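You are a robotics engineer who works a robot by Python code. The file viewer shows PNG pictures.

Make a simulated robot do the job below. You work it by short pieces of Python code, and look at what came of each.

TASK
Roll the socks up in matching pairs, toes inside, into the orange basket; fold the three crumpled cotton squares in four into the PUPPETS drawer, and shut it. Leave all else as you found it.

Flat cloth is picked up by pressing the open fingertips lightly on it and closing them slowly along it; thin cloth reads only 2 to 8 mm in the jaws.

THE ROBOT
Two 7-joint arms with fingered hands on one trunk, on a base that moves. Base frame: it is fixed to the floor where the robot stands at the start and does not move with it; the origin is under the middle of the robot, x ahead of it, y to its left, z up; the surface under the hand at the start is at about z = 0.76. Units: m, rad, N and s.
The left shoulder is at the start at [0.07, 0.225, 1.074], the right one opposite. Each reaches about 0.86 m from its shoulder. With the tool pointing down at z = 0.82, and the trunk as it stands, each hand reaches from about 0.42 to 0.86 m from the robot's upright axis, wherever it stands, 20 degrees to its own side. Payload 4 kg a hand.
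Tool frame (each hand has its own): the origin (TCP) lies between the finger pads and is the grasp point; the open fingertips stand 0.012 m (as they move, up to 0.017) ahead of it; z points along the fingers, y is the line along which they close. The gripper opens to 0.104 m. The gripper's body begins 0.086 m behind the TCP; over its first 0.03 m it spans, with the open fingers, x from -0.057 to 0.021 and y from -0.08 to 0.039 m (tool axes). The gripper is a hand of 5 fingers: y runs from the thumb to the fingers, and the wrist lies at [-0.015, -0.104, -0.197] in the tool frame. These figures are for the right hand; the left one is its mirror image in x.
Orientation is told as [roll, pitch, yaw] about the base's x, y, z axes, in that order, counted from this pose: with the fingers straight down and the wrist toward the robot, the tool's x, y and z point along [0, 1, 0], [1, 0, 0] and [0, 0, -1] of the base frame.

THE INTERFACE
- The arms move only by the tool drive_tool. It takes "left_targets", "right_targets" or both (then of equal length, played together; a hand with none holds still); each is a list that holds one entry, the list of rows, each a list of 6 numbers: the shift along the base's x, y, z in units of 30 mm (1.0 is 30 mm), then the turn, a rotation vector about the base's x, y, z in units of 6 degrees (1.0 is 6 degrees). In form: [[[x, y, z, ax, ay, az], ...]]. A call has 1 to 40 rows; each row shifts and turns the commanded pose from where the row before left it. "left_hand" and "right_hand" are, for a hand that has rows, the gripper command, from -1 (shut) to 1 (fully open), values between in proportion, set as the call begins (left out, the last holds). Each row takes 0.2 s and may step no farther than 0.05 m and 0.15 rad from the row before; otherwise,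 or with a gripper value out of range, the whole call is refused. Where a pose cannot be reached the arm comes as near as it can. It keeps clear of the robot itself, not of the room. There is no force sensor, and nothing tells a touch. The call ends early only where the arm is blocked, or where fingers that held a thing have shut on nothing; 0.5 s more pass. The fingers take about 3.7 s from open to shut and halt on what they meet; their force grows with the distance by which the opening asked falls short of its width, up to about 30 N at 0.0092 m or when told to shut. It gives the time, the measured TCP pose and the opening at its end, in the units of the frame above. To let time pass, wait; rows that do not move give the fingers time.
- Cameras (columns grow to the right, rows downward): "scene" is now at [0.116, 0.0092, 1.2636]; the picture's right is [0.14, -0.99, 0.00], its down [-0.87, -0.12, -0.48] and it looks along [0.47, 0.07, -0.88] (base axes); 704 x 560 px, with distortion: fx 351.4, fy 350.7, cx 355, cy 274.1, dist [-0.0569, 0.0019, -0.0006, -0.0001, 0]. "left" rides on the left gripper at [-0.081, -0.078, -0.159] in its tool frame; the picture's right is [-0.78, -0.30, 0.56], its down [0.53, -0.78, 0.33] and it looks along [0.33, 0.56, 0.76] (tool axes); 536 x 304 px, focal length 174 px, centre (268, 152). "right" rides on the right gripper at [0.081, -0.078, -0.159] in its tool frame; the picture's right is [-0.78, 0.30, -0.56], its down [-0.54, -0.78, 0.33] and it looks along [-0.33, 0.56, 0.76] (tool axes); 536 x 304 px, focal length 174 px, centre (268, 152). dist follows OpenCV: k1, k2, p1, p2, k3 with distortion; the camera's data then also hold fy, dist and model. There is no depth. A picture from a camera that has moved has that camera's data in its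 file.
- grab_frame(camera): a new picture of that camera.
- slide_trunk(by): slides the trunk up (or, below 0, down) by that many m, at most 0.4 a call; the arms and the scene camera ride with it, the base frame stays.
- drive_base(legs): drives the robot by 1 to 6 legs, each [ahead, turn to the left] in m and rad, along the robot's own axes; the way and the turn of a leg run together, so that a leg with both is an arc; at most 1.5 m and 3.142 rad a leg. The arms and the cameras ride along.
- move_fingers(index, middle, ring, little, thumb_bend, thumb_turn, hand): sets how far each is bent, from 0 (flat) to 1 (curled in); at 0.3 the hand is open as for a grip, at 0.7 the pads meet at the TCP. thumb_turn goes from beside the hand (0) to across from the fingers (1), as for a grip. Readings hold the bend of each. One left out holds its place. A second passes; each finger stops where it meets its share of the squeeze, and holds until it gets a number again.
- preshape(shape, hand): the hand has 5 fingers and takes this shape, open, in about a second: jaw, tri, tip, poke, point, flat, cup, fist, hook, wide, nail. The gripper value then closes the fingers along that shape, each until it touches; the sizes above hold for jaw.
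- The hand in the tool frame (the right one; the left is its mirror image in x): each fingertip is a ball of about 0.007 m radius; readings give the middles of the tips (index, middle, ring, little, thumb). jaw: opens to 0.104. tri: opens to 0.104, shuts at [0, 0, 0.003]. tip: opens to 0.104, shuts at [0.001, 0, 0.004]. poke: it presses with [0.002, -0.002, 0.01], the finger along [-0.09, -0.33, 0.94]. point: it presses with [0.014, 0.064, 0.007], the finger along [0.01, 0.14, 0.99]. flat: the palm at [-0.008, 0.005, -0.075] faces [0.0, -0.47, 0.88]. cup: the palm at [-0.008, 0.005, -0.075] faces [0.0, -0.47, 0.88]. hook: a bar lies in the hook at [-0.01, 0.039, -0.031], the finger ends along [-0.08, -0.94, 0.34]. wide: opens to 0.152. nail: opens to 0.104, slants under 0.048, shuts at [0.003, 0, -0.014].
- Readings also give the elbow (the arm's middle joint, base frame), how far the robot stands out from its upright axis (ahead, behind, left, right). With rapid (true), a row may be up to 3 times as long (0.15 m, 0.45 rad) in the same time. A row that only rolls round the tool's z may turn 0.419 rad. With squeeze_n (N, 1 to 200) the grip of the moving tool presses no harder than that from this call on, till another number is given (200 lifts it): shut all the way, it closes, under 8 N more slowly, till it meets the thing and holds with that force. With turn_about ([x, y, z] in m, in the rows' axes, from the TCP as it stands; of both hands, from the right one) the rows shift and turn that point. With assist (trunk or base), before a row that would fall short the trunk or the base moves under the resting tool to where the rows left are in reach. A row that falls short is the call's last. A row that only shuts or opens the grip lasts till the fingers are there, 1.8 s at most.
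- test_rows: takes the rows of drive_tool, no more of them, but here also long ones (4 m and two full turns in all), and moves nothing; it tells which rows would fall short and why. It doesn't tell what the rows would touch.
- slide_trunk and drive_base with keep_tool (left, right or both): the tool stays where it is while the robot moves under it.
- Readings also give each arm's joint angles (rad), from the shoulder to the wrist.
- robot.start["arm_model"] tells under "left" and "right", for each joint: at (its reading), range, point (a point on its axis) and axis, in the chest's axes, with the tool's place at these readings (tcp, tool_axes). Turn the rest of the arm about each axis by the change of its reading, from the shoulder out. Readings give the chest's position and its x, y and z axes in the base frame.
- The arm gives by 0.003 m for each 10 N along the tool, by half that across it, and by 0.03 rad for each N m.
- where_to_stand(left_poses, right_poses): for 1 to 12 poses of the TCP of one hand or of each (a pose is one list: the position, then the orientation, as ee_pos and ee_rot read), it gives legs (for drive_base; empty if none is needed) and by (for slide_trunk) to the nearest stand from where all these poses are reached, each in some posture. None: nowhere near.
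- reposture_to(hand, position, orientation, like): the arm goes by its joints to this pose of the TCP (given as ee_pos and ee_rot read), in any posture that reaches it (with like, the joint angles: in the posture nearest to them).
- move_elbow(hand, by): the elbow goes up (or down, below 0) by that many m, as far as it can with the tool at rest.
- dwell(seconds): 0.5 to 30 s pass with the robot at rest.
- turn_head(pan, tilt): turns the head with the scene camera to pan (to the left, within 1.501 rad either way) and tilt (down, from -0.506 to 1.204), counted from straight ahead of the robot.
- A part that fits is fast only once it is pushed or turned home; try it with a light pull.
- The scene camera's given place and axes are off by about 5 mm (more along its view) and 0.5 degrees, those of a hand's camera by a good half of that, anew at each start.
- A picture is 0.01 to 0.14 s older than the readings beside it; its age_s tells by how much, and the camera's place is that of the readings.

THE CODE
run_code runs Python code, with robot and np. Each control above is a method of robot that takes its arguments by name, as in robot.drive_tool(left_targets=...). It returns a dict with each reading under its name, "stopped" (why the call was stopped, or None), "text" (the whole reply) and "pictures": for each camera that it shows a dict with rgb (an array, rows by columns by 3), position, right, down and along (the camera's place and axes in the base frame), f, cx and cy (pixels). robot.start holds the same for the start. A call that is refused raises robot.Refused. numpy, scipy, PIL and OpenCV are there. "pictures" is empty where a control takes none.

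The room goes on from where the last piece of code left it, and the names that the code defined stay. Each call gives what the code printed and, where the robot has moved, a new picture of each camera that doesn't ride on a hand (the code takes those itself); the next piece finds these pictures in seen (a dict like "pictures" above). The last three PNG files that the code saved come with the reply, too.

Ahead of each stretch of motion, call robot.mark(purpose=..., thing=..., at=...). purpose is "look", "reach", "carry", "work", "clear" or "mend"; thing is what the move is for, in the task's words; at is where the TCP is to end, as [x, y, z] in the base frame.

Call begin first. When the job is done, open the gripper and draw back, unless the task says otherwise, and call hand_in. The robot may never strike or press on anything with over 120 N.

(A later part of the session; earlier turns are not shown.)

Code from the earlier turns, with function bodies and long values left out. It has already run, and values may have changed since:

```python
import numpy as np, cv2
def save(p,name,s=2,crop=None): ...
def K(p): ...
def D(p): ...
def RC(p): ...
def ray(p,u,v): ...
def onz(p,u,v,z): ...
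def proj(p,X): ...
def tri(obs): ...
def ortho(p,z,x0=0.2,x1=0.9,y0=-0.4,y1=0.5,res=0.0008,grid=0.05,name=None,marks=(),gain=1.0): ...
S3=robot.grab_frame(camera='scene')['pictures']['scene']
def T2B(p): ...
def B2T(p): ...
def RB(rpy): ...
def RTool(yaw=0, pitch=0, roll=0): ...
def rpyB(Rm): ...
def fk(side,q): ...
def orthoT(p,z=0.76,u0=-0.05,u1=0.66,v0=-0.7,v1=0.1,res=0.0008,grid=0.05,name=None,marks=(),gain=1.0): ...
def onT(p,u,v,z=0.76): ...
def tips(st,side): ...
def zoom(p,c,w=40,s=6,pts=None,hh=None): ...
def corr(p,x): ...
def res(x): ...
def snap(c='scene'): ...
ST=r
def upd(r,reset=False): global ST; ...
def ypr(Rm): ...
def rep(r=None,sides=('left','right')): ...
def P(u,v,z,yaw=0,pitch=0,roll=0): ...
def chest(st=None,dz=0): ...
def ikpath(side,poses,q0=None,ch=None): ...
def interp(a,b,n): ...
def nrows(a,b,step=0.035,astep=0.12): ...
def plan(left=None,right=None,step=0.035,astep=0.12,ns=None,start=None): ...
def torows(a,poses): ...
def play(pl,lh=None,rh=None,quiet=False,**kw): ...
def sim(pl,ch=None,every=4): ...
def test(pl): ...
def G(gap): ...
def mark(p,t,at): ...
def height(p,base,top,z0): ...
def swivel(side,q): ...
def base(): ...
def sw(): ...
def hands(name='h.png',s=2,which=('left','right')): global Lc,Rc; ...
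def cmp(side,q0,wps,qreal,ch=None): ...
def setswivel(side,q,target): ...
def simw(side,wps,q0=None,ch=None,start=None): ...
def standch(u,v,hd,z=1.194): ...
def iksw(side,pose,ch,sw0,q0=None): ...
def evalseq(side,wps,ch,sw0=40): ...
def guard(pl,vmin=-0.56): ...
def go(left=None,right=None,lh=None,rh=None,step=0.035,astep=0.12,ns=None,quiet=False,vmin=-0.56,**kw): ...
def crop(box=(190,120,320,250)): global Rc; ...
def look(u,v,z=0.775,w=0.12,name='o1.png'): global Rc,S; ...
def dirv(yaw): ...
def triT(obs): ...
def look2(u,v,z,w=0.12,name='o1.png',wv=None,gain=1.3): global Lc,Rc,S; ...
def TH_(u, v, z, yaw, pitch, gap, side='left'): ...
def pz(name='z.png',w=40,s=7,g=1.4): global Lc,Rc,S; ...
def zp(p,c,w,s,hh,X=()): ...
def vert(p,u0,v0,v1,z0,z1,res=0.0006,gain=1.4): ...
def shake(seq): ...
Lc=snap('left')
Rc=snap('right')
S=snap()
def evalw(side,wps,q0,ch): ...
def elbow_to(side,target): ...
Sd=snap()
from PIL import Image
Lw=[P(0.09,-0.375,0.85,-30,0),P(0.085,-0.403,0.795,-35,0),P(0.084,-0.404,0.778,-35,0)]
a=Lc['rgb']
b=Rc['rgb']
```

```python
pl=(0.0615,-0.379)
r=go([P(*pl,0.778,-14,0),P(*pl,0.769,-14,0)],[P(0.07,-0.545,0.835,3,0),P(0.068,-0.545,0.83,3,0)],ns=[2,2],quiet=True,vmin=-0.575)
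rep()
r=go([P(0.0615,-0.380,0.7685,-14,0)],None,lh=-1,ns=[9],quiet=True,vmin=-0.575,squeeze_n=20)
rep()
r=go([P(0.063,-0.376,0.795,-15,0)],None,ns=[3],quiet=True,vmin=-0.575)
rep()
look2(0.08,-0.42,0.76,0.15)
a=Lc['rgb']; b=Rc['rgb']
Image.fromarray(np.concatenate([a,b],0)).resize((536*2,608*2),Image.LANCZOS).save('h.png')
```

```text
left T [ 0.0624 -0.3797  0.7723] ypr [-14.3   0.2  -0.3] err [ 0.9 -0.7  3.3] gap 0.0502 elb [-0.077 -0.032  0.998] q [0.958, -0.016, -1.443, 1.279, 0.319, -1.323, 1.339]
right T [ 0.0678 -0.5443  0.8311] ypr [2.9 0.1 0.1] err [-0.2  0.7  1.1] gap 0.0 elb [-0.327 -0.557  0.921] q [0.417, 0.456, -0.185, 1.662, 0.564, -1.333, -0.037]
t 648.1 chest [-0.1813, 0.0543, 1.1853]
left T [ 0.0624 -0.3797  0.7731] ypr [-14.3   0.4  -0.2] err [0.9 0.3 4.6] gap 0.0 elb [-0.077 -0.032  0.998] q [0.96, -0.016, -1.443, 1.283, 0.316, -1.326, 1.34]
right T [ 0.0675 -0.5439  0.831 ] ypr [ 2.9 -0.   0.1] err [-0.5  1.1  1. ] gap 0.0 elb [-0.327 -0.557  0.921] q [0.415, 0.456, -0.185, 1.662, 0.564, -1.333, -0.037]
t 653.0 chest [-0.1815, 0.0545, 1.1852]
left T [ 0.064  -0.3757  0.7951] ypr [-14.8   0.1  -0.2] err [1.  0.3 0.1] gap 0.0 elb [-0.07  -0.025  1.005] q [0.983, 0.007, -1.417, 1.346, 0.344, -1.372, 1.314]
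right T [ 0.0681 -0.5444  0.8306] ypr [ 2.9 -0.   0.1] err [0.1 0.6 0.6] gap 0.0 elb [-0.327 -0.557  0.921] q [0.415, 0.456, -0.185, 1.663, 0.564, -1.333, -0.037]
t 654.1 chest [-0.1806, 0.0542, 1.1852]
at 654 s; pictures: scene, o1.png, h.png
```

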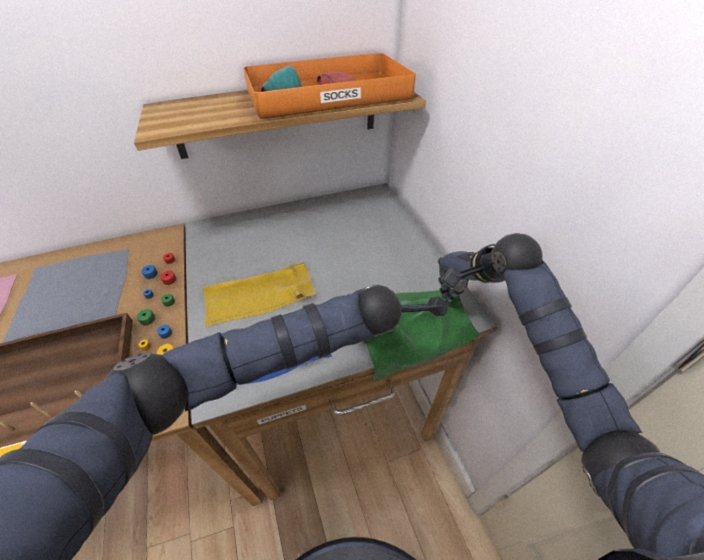

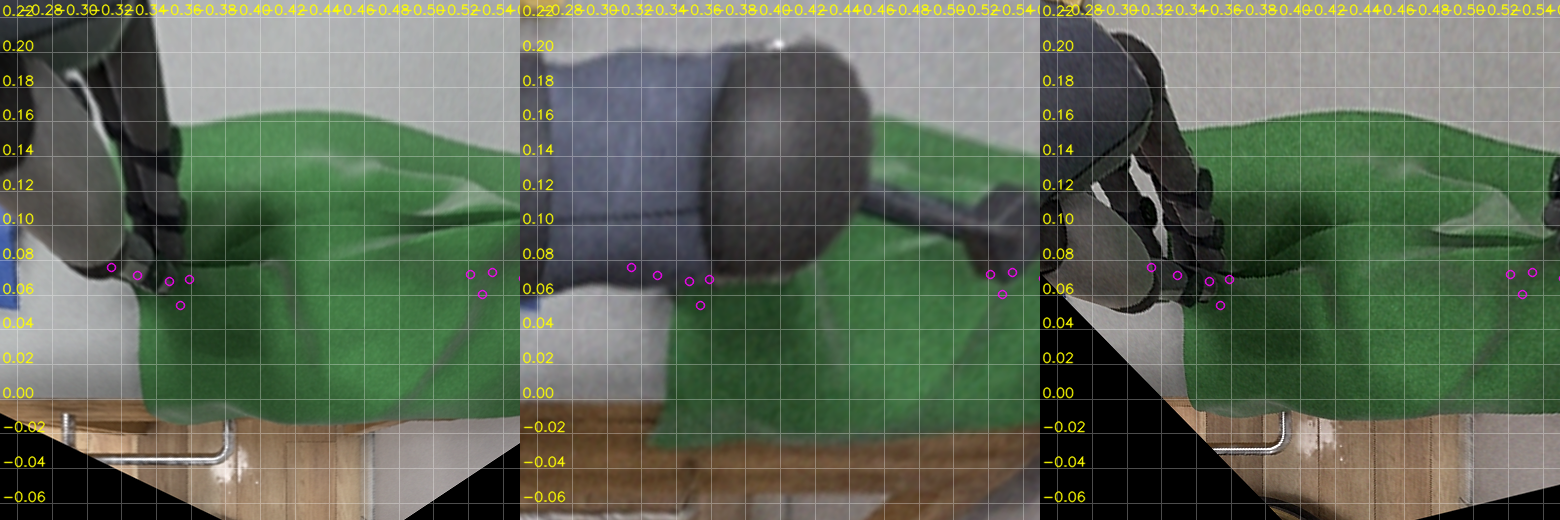

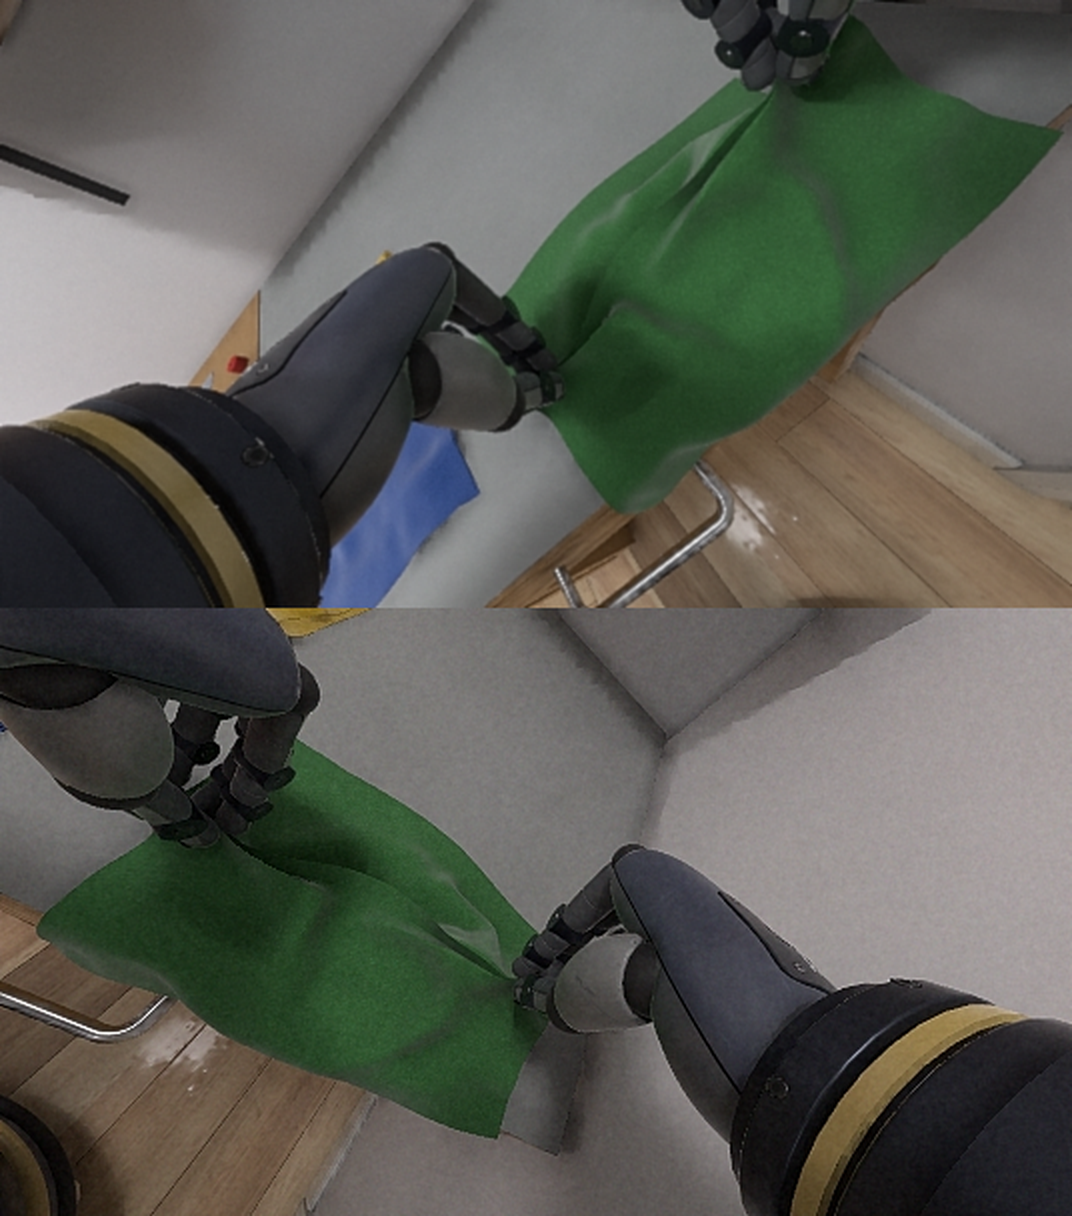

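```python
mark('work','green cotton square',P(0.068,-0.348,0.915,-21,0))
Lw=[P(0.066,-0.36,0.838,-20,0),P(0.068,-0.348,0.915,-21,0)]; Rw=[P(0.068,-0.544,0.84,3,0),P(0.068,-0.536,0.915,3,0)]
r=go(Lw,Rw,ns=[3,5],quiet=True,vmin=-0.572)
rep()
look2(0.08,-0.44,0.76,0.16)
a=Lc['rgb']; b=Rc['rgb']
Image.fromarray(np.concatenate([a,b],0)).resize((536*2,608*2),Image.LANCZOS).save('h.png')
s=S['rgb'][230:380,330:500].astype(float)
s=np.clip((s/255)**0.7*255*1.1,0,255).astype(np.uint8)
Image.fromarray(s).resize((1020,900),Image.LANCZOS).save('s.png')
```

```text
left T [ 0.0689 -0.3478  0.9146] ypr [-21.1  -0.3   0.2] err [ 0.9  0.2 -0.4] gap 0.0 elb [-0.035  0.008  1.057] q [1.157, 0.127, -1.304, 1.606, 0.559, -1.539, 1.169]
right T [ 0.0673 -0.535   0.9155] ypr [ 2.8 -0.   0.1] err [-0.7  1.   0.5] gap 0.0 elb [-0.295 -0.567  0.941] q [0.546, 0.463, -0.169, 1.777, 0.593, -1.562, 0.031]
t 656.3 chest [-0.1806, 0.0543, 1.1846]
at 657 s; pictures: scene, o1.png, h.png, s.png
```

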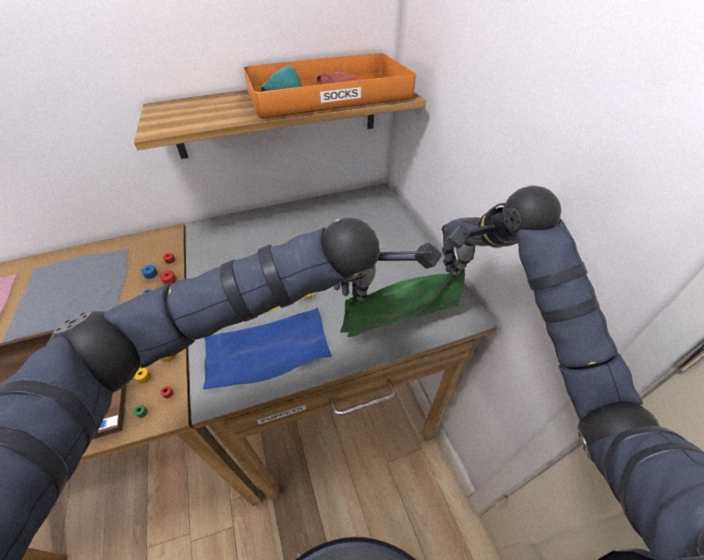

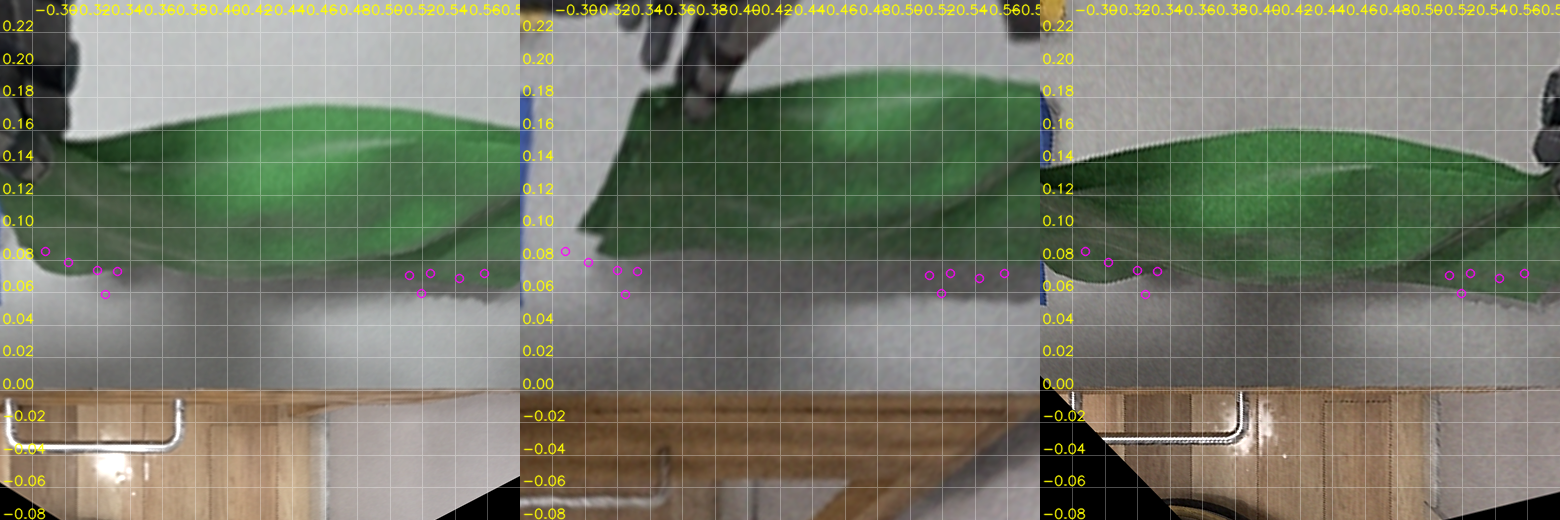

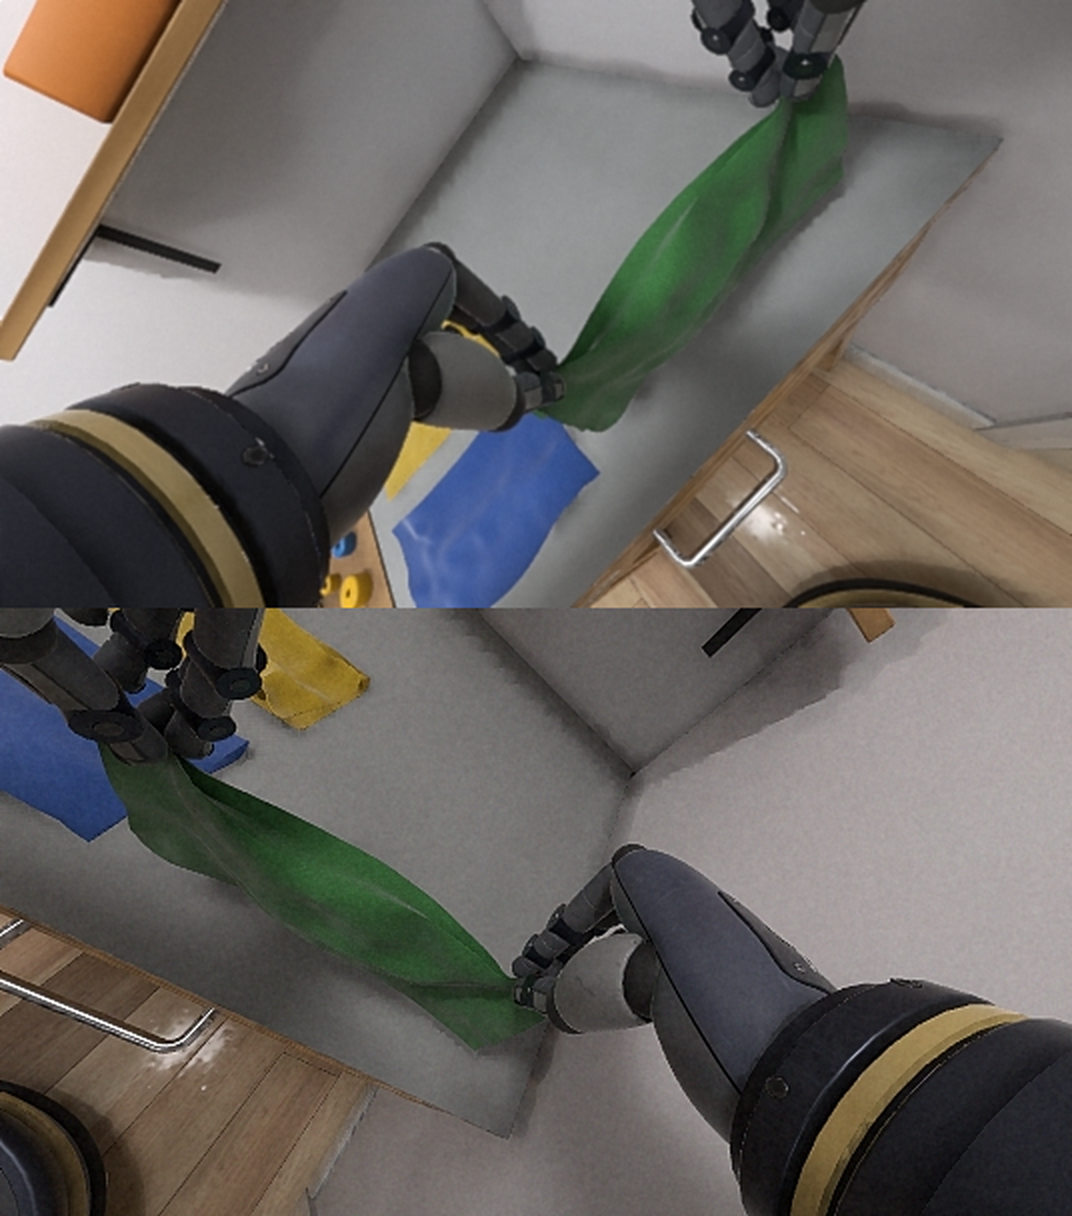

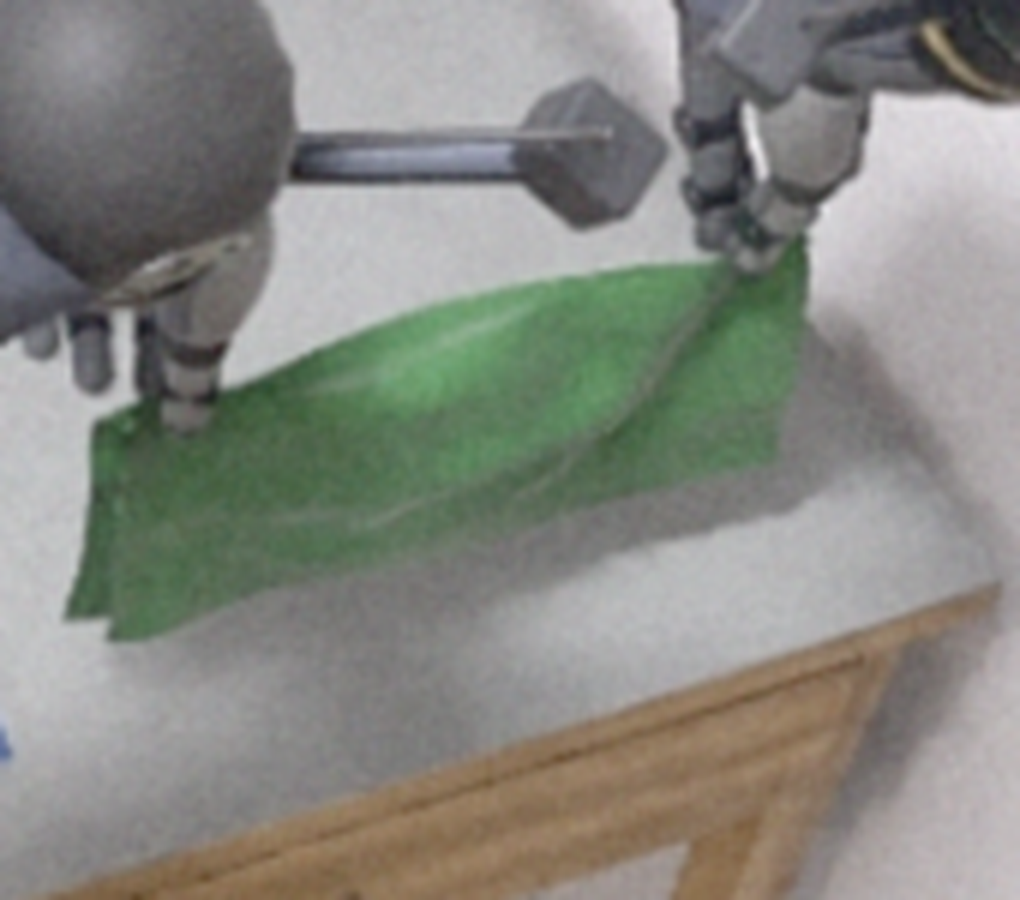

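```python
mark('work','green cotton square',P(0.197,-0.347,0.779,-21,-8))
us=[(0.073,0.89,0),(0.105,0.858,0),(0.16,0.808,-4),(0.197,0.779,-8)]
Lw=[P(u,-0.347,z,-21,p) for u,z,p in us]; Rw=[P(u,-0.537,z,3,p) for u,z,p in us]
simw('left',Lw); simw('right',Rw)
r=go(Lw,Rw,step=0.02,quiet=True,vmin=-0.572)
rep()
look2(0.13,-0.44,0.76,0.16)
a=Lc['rgb']; b=Rc['rgb']
Image.fromarray(np.concatenate([a,b],0)).resize((536*2,608*2),Image.LANCZOS).save('h.png')
```

```text
[ 0.073 -0.347  0.89 ] [-21.  -0.   0.] q [ 1.12  0.14 -1.33  1.58  0.52 -1.48  1.17] sw 65.2 elb [-0.04  0.01  1.05] minv 0.010 wr [-0.02 -0.3   1.09] 
  [ 0.105 -0.347  0.858] [-21.  -0.   0.] q [ 1.1   0.13 -1.34  1.44  0.51 -1.35  1.12] sw 65.7 elb [-0.04  0.01  1.04] minv 0.010 wr [ 0.01 -0.3   1.06] 
  [ 0.16  -0.347  0.808] [-21.  -4.   0.] q [ 1.1   0.04 -1.33  1.06  0.6  -1.15  0.94] sw 65.8 elb [-0.05 -0.02  1.04] minv -0.019 wr [ 0.08 -0.3   1.01] 
  [ 0.197 -0.347  0.779] [-21.  -8.   0.] q [ 1.13 -0.11 -1.3   0.65  0.73 -1.    0.71] sw 64.6 elb [-0.06 -0.07  1.05] minv -0.068 wr [ 0.13 -0.31  0.99] 
  [ 0.073 -0.537  0.89 ] [ 3. -0.  0.] q [ 0.52  0.45 -0.18  1.73  0.58 -1.49  0.01] sw 28.3 elb [-0.3  -0.56  0.94] minv -0.565 wr [-0.03 -0.56  1.09] 
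  [ 0.105 -0.537  0.858] [ 3. -0.  0.] q [ 0.56  0.4  -0.22  1.56  0.54 -1.38 -0.04] sw 27.3 elb [-0.29 -0.55  0.94] minv -0.560 wr [ 0.   -0.56  1.06] 
  [ 0.16  -0.537  0.808] [ 3. -4.  0.] q [ 0.72  0.3  -0.3   1.16  0.5  -1.23 -0.13] sw 25.2 elb [-0.23 -0.53  0.96] minv -0.546 wr [ 0.07 -0.56  1.01] 
  [ 0.197 -0.537  0.779] [ 3. -8.  0.] q [ 0.9   0.2  -0.34  0.74  0.49 -1.1  -0.22] sw 23.4 elb [-0.18 -0.5   1.  ] minv -0.522 wr [ 0.12 -0.56  0.99] 
left T [ 0.1976 -0.3462  0.7786] ypr [-21.3  -7.8  -0.1] err [ 0.6  0.8 -0.4] gap 0.0 elb [-0.054 -0.065  1.058] q [1.162, -0.098, -1.407, 0.653, 0.82, -0.965, 0.742]
right T [ 0.1968 -0.5359  0.7791] ypr [ 3.1 -7.9  0. ] err [-0.2  1.1  0.1] gap 0.0 elb [-0.185 -0.505  0.997] q [0.899, 0.204, -0.339, 0.754, 0.494, -1.105, -0.215]
t 660.5 chest [-0.1808, 0.0544, 1.1846]
at 661 s; pictures: scene, o1.png, h.png
```

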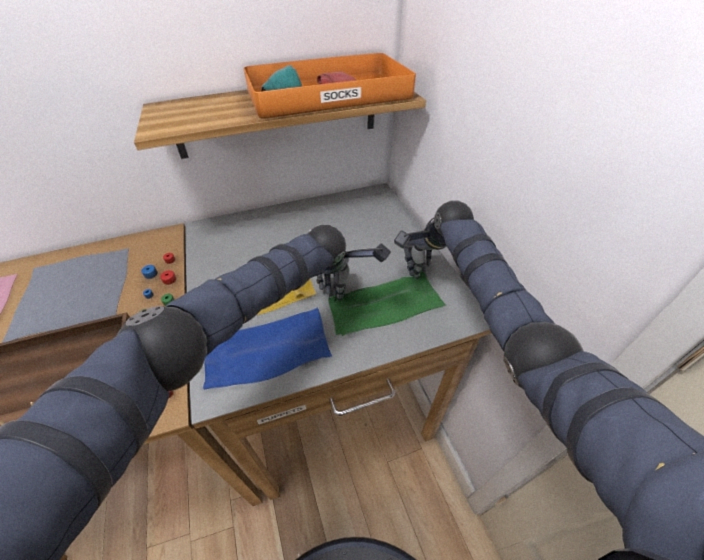

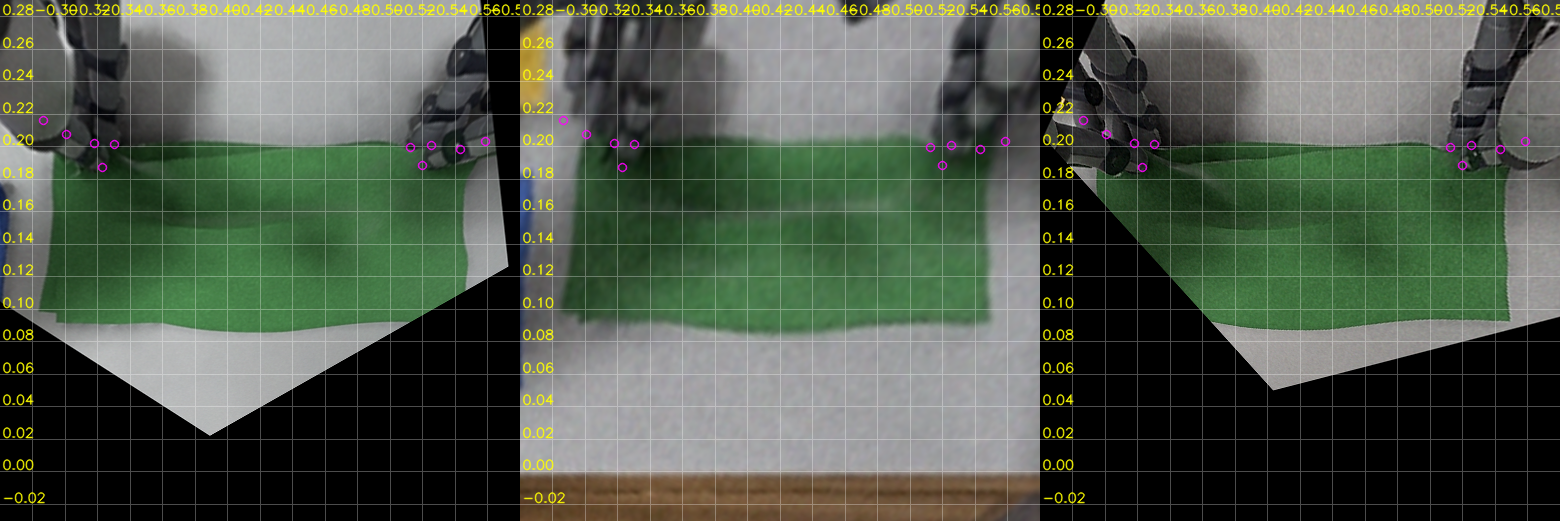

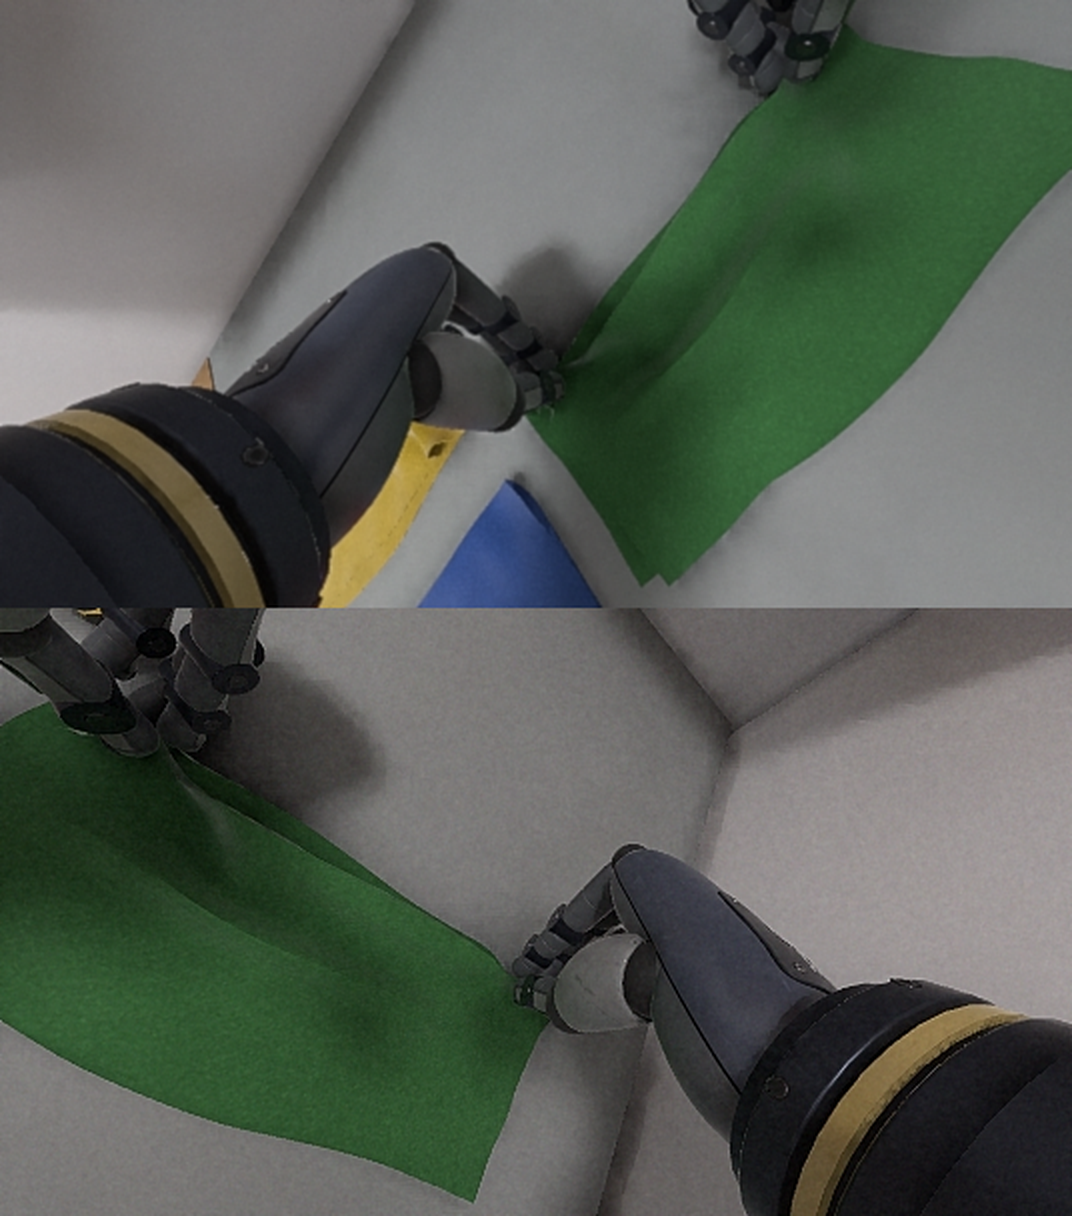

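```python
mark('clear','green cotton square',P(0.225,-0.347,0.83,-21,3))
us=[(0.213,0.780,-5),(0.228,0.786,-1),(0.225,0.83,3)]
Lw=[P(u,-0.347,z,-21,p) for u,z,p in us]; Rw=[P(u,-0.537,z,3,p) for u,z,p in us]
simw('left',Lw)
r=go(Lw,Rw,lh=G(0.03),rh=G(0.03),ns=[4,2,2],quiet=True,vmin=-0.572)
rep()
look2(0.16,-0.44,0.76,0.16)
a=Lc['rgb']; b=Rc['rgb']
Image.fromarray(np.concatenate([a,b],0)).resize((536*2,608*2),Image.LANCZOS).save('h.png')
```

```text
[ 0.213 -0.347  0.78 ] [-21.  -5.  -0.] q [ 1.17 -0.11 -1.41  0.6   0.8  -0.91  0.74] sw 71.9 elb [-0.06 -0.07  1.06] minv -0.070 wr [ 0.14 -0.3   0.99] 
  [ 0.228 -0.347  0.786] [-21.  -1.   0.] q [ 1.17 -0.1  -1.42  0.62  0.75 -0.85  0.78] sw 73.0 elb [-0.05 -0.06  1.06] minv -0.067 wr [ 0.14 -0.3   0.99] 
  [ 0.225 -0.347  0.83 ] [-21.   3.   0.] q [ 1.21  0.01 -1.44  0.88  0.67 -0.95  0.93] sw 74.8 elb [-0.04 -0.03  1.07] minv -0.051 wr [ 0.12 -0.29  1.02] 
left T [ 0.2256 -0.3462  0.8288] ypr [-21.2   2.8  -0.1] err [ 0.6  0.8 -1.2] gap 0.0309 elb [-0.038 -0.03   1.067] q [1.197, 0.016, -1.414, 0.88, 0.656, -0.951, 0.908]
right T [ 0.2249 -0.5365  0.8301] ypr [3.1 3.  0.1] err [-0.1  0.5  0.1] gap 0.0307 elb [-0.195 -0.512  0.99 ] q [0.866, 0.23, -0.298, 0.922, 0.51, -1.047, -0.202]
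t 663.2 chest [-0.1802, 0.0542, 1.1845]
at 663 s; pictures: scene, o1.png, h.png
```

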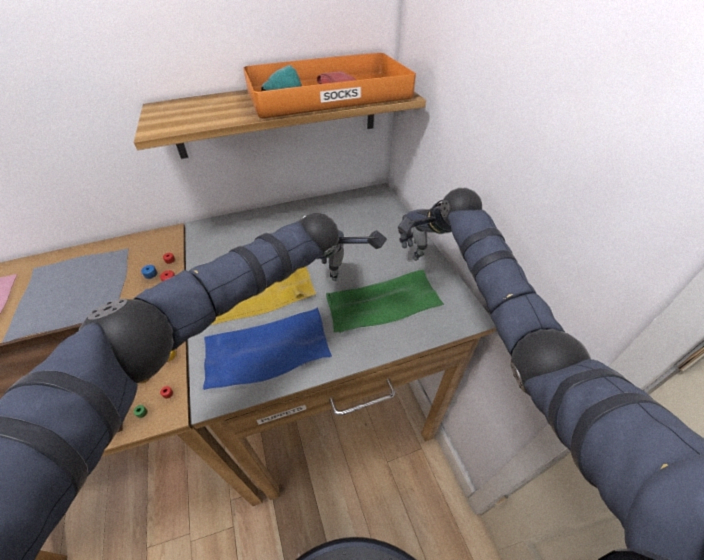

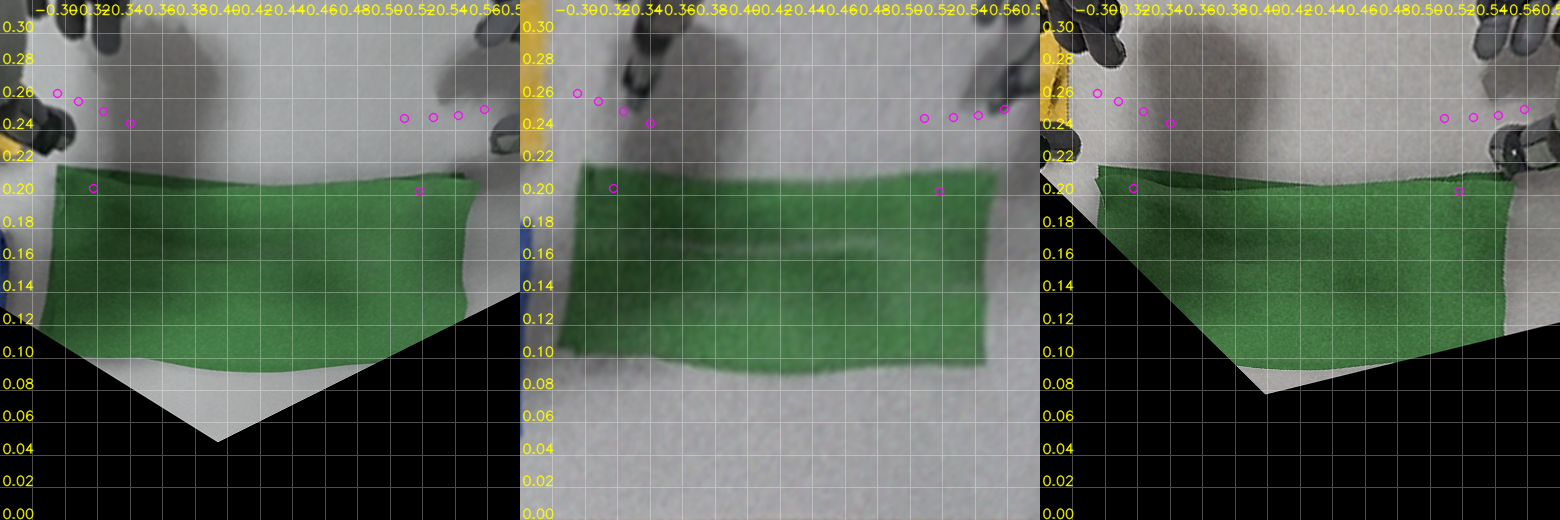

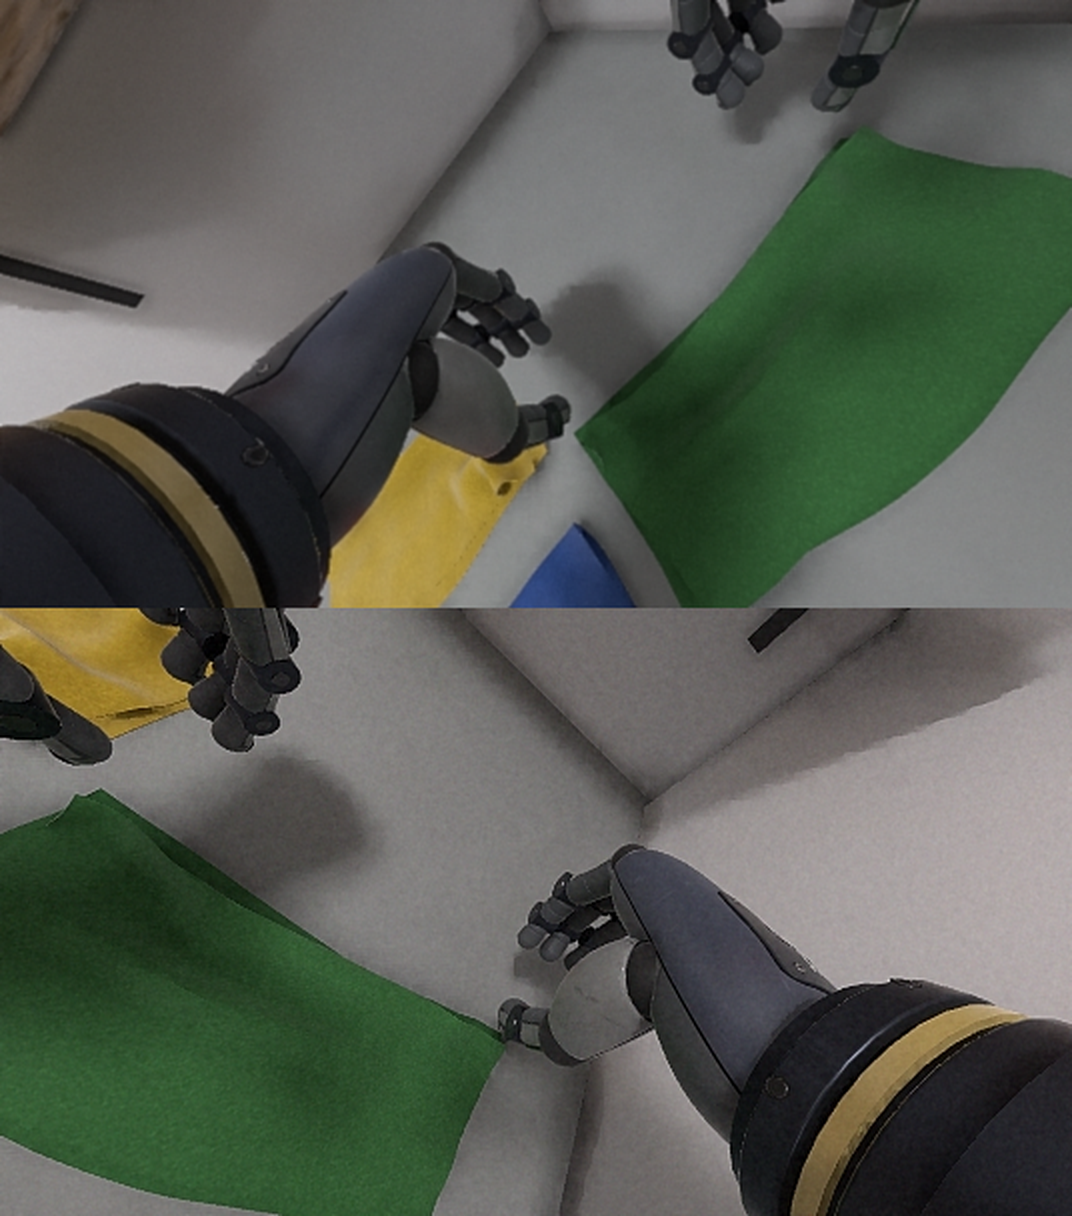

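```python
pics={k:v for k,v in globals().items() if isinstance(v,dict) and 'rgb' in v}
for k,v in pics.items():
    if v['rgb'].shape[1]==704:
        pos=B2T(np.array(v['position'])); al=B2T(np.array(v['position'])+np.array(v['along']))-pos
        print(k,np.round(pos,3),np.round(al,2))
pos=B2T(np.array(S['position']))
for px in [(680,368),(702,350)]:
    a=onT(S,*px,0.76); d=a-pos
    for vv in (-0.58,-0.62,-0.66):
        print(px,vv,np.round(pos+d*(vv-pos[1])/d[1],3))
r0=robot.grab_frame(camera='scene'); print(r0['text'][:1500])
```

```text
S0 [-0.181 -0.292  1.259] [ 0.47 -0.09 -0.88]
S1 [-0.128 -0.093  1.537] [ 0.69 -0.09 -0.72]
S2 [-0.166 -0.303  1.293] [ 0.73 -0.23 -0.64]
S3 [-0.271 -0.369  1.316] [-0.21 -0.88 -0.44]
S0c [-0.181 -0.292  1.259] [ 0.47 -0.09 -0.88]
S1c [-0.169 -0.227  1.294] [ 0.66  0.44 -0.61]
S2c [-0.162 -0.308  1.29 ] [ 0.73 -0.24 -0.64]
S [-0.322 -0.198  1.391] [ 0.66 -0.23 -0.72]
Ssh [-0.176 -0.094  1.439] [ 0.53 -0.12 -0.84]
p [-0.158 -0.113  1.499] [ 0.79 -0.32 -0.52]
Sd [-0.356 -0.19   1.43 ] [ 0.66 -0.24 -0.72]
(680, 368) -0.58 [-0.275 -0.58   1.071]
(680, 368) -0.62 [-0.27  -0.62   1.038]
(680, 368) -0.66 [-0.265 -0.66   1.004]
(702, 350) -0.58 [-0.275 -0.58   1.106]
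(702, 350) -0.62 [-0.27  -0.62   1.076]
(702, 350) -0.66 [-0.265 -0.66   1.046]
taken
at 663 s; pictures: none, as the robot has not moved
```

```python
Image.fromarray(S3['rgb']).resize((1056,840),Image.LANCZOS).save('a.png')
Image.fromarray(Sd['rgb']).resize((1056,840),Image.LANCZOS).save('b.png')
r=robot.test_rows(left_targets=[[[0,0,0,0,0,0]]]); print(r['text'][:800])
print({k:v for k,v in ST.items() if k not in('pictures','text')} if isinstance(ST,dict) else ST)
```

```text
every row is in reach
left fingertips at the last pose, as now bent (base frame): [[0.545, 0.069, 0.827], [0.547, 0.086, 0.827], [0.548, 0.103, 0.83], [0.549, 0.117, 0.843], [0.501, 0.078, 0.825]]
{'stopped': None, 'time_s': 663.2, 'left_ee_pos': [0.5237, 0.0772, 0.8288], 'left_ee_rot': [-0.002, -0.049, -0.063], 'left_finger_gap': 0.0309, 'left_shape': 'jaw', 'left_bend': [0.59, 0.58, 0.58, 0.59, 0.58, 1.0], 'left_fingertips': [[-0.0064, 0.022, 0.0043], [0.0116, 0.0232, 0.0038], [0.0284, 0.0234, 0.0011], [0.0422, 0.0241, -0.0119], [0.0003, -0.0236, 0.0032]], 'left_joint angles': [1.197, 0.016, -1.414, 0.88, 0.656, -0.951, 0.908], 'left_elbow': [0.177, 0.299, 1.067], 'right_ee_pos': [0.5806, -0.1044, 0.8301], 'right_ee_rot': [0.002, -0.052, 0.361], 'right_finger_gap': 0.0307, 'right_shape': 'jaw', 'right_bend': [0.59, 0.58, 0.58, 0.58, 0.58, 1.0], 'right_fingertips': [[0.0061, 0.0226, 0.0045], [-0.0115, 0.0218, 0.0039], [-0.0267, 0.0226, 0.0016], [-0.0429, 0.0259, -0.0132], [-0.0004, -0.0232, 0.0028]], 'right_joint angles': [0.866, 0.23, -0.298, 0.922, 0.51, -1.047, -0.202], 'right_elbow': [0.173, -0.208, 0.99], "left joints allow a turn about the tool's z of": [0.873, -0.698], "right joints allow a turn about the tool's z of": [1.396, -0.524], 'trunk travel left (down, up)': [-0.679, 0.261], 'robot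 x, y, heading': [-0.177, 0.0561, 0.095], 'stands out': [0.8, 0.27, 0.31, 0.36], 'chest position': [-0.1802, 0.0542, 1.1845], 'chest axes': [[0.9957, 0.0931, -0.0006], [-0.0931, 0.9957, 0.0002], [0.0006, -0.0002, 1.0]], 'head pan, tilt': [-0.119, 0.799]}
at 663 s; pictures: scene, a.png, b.png
```

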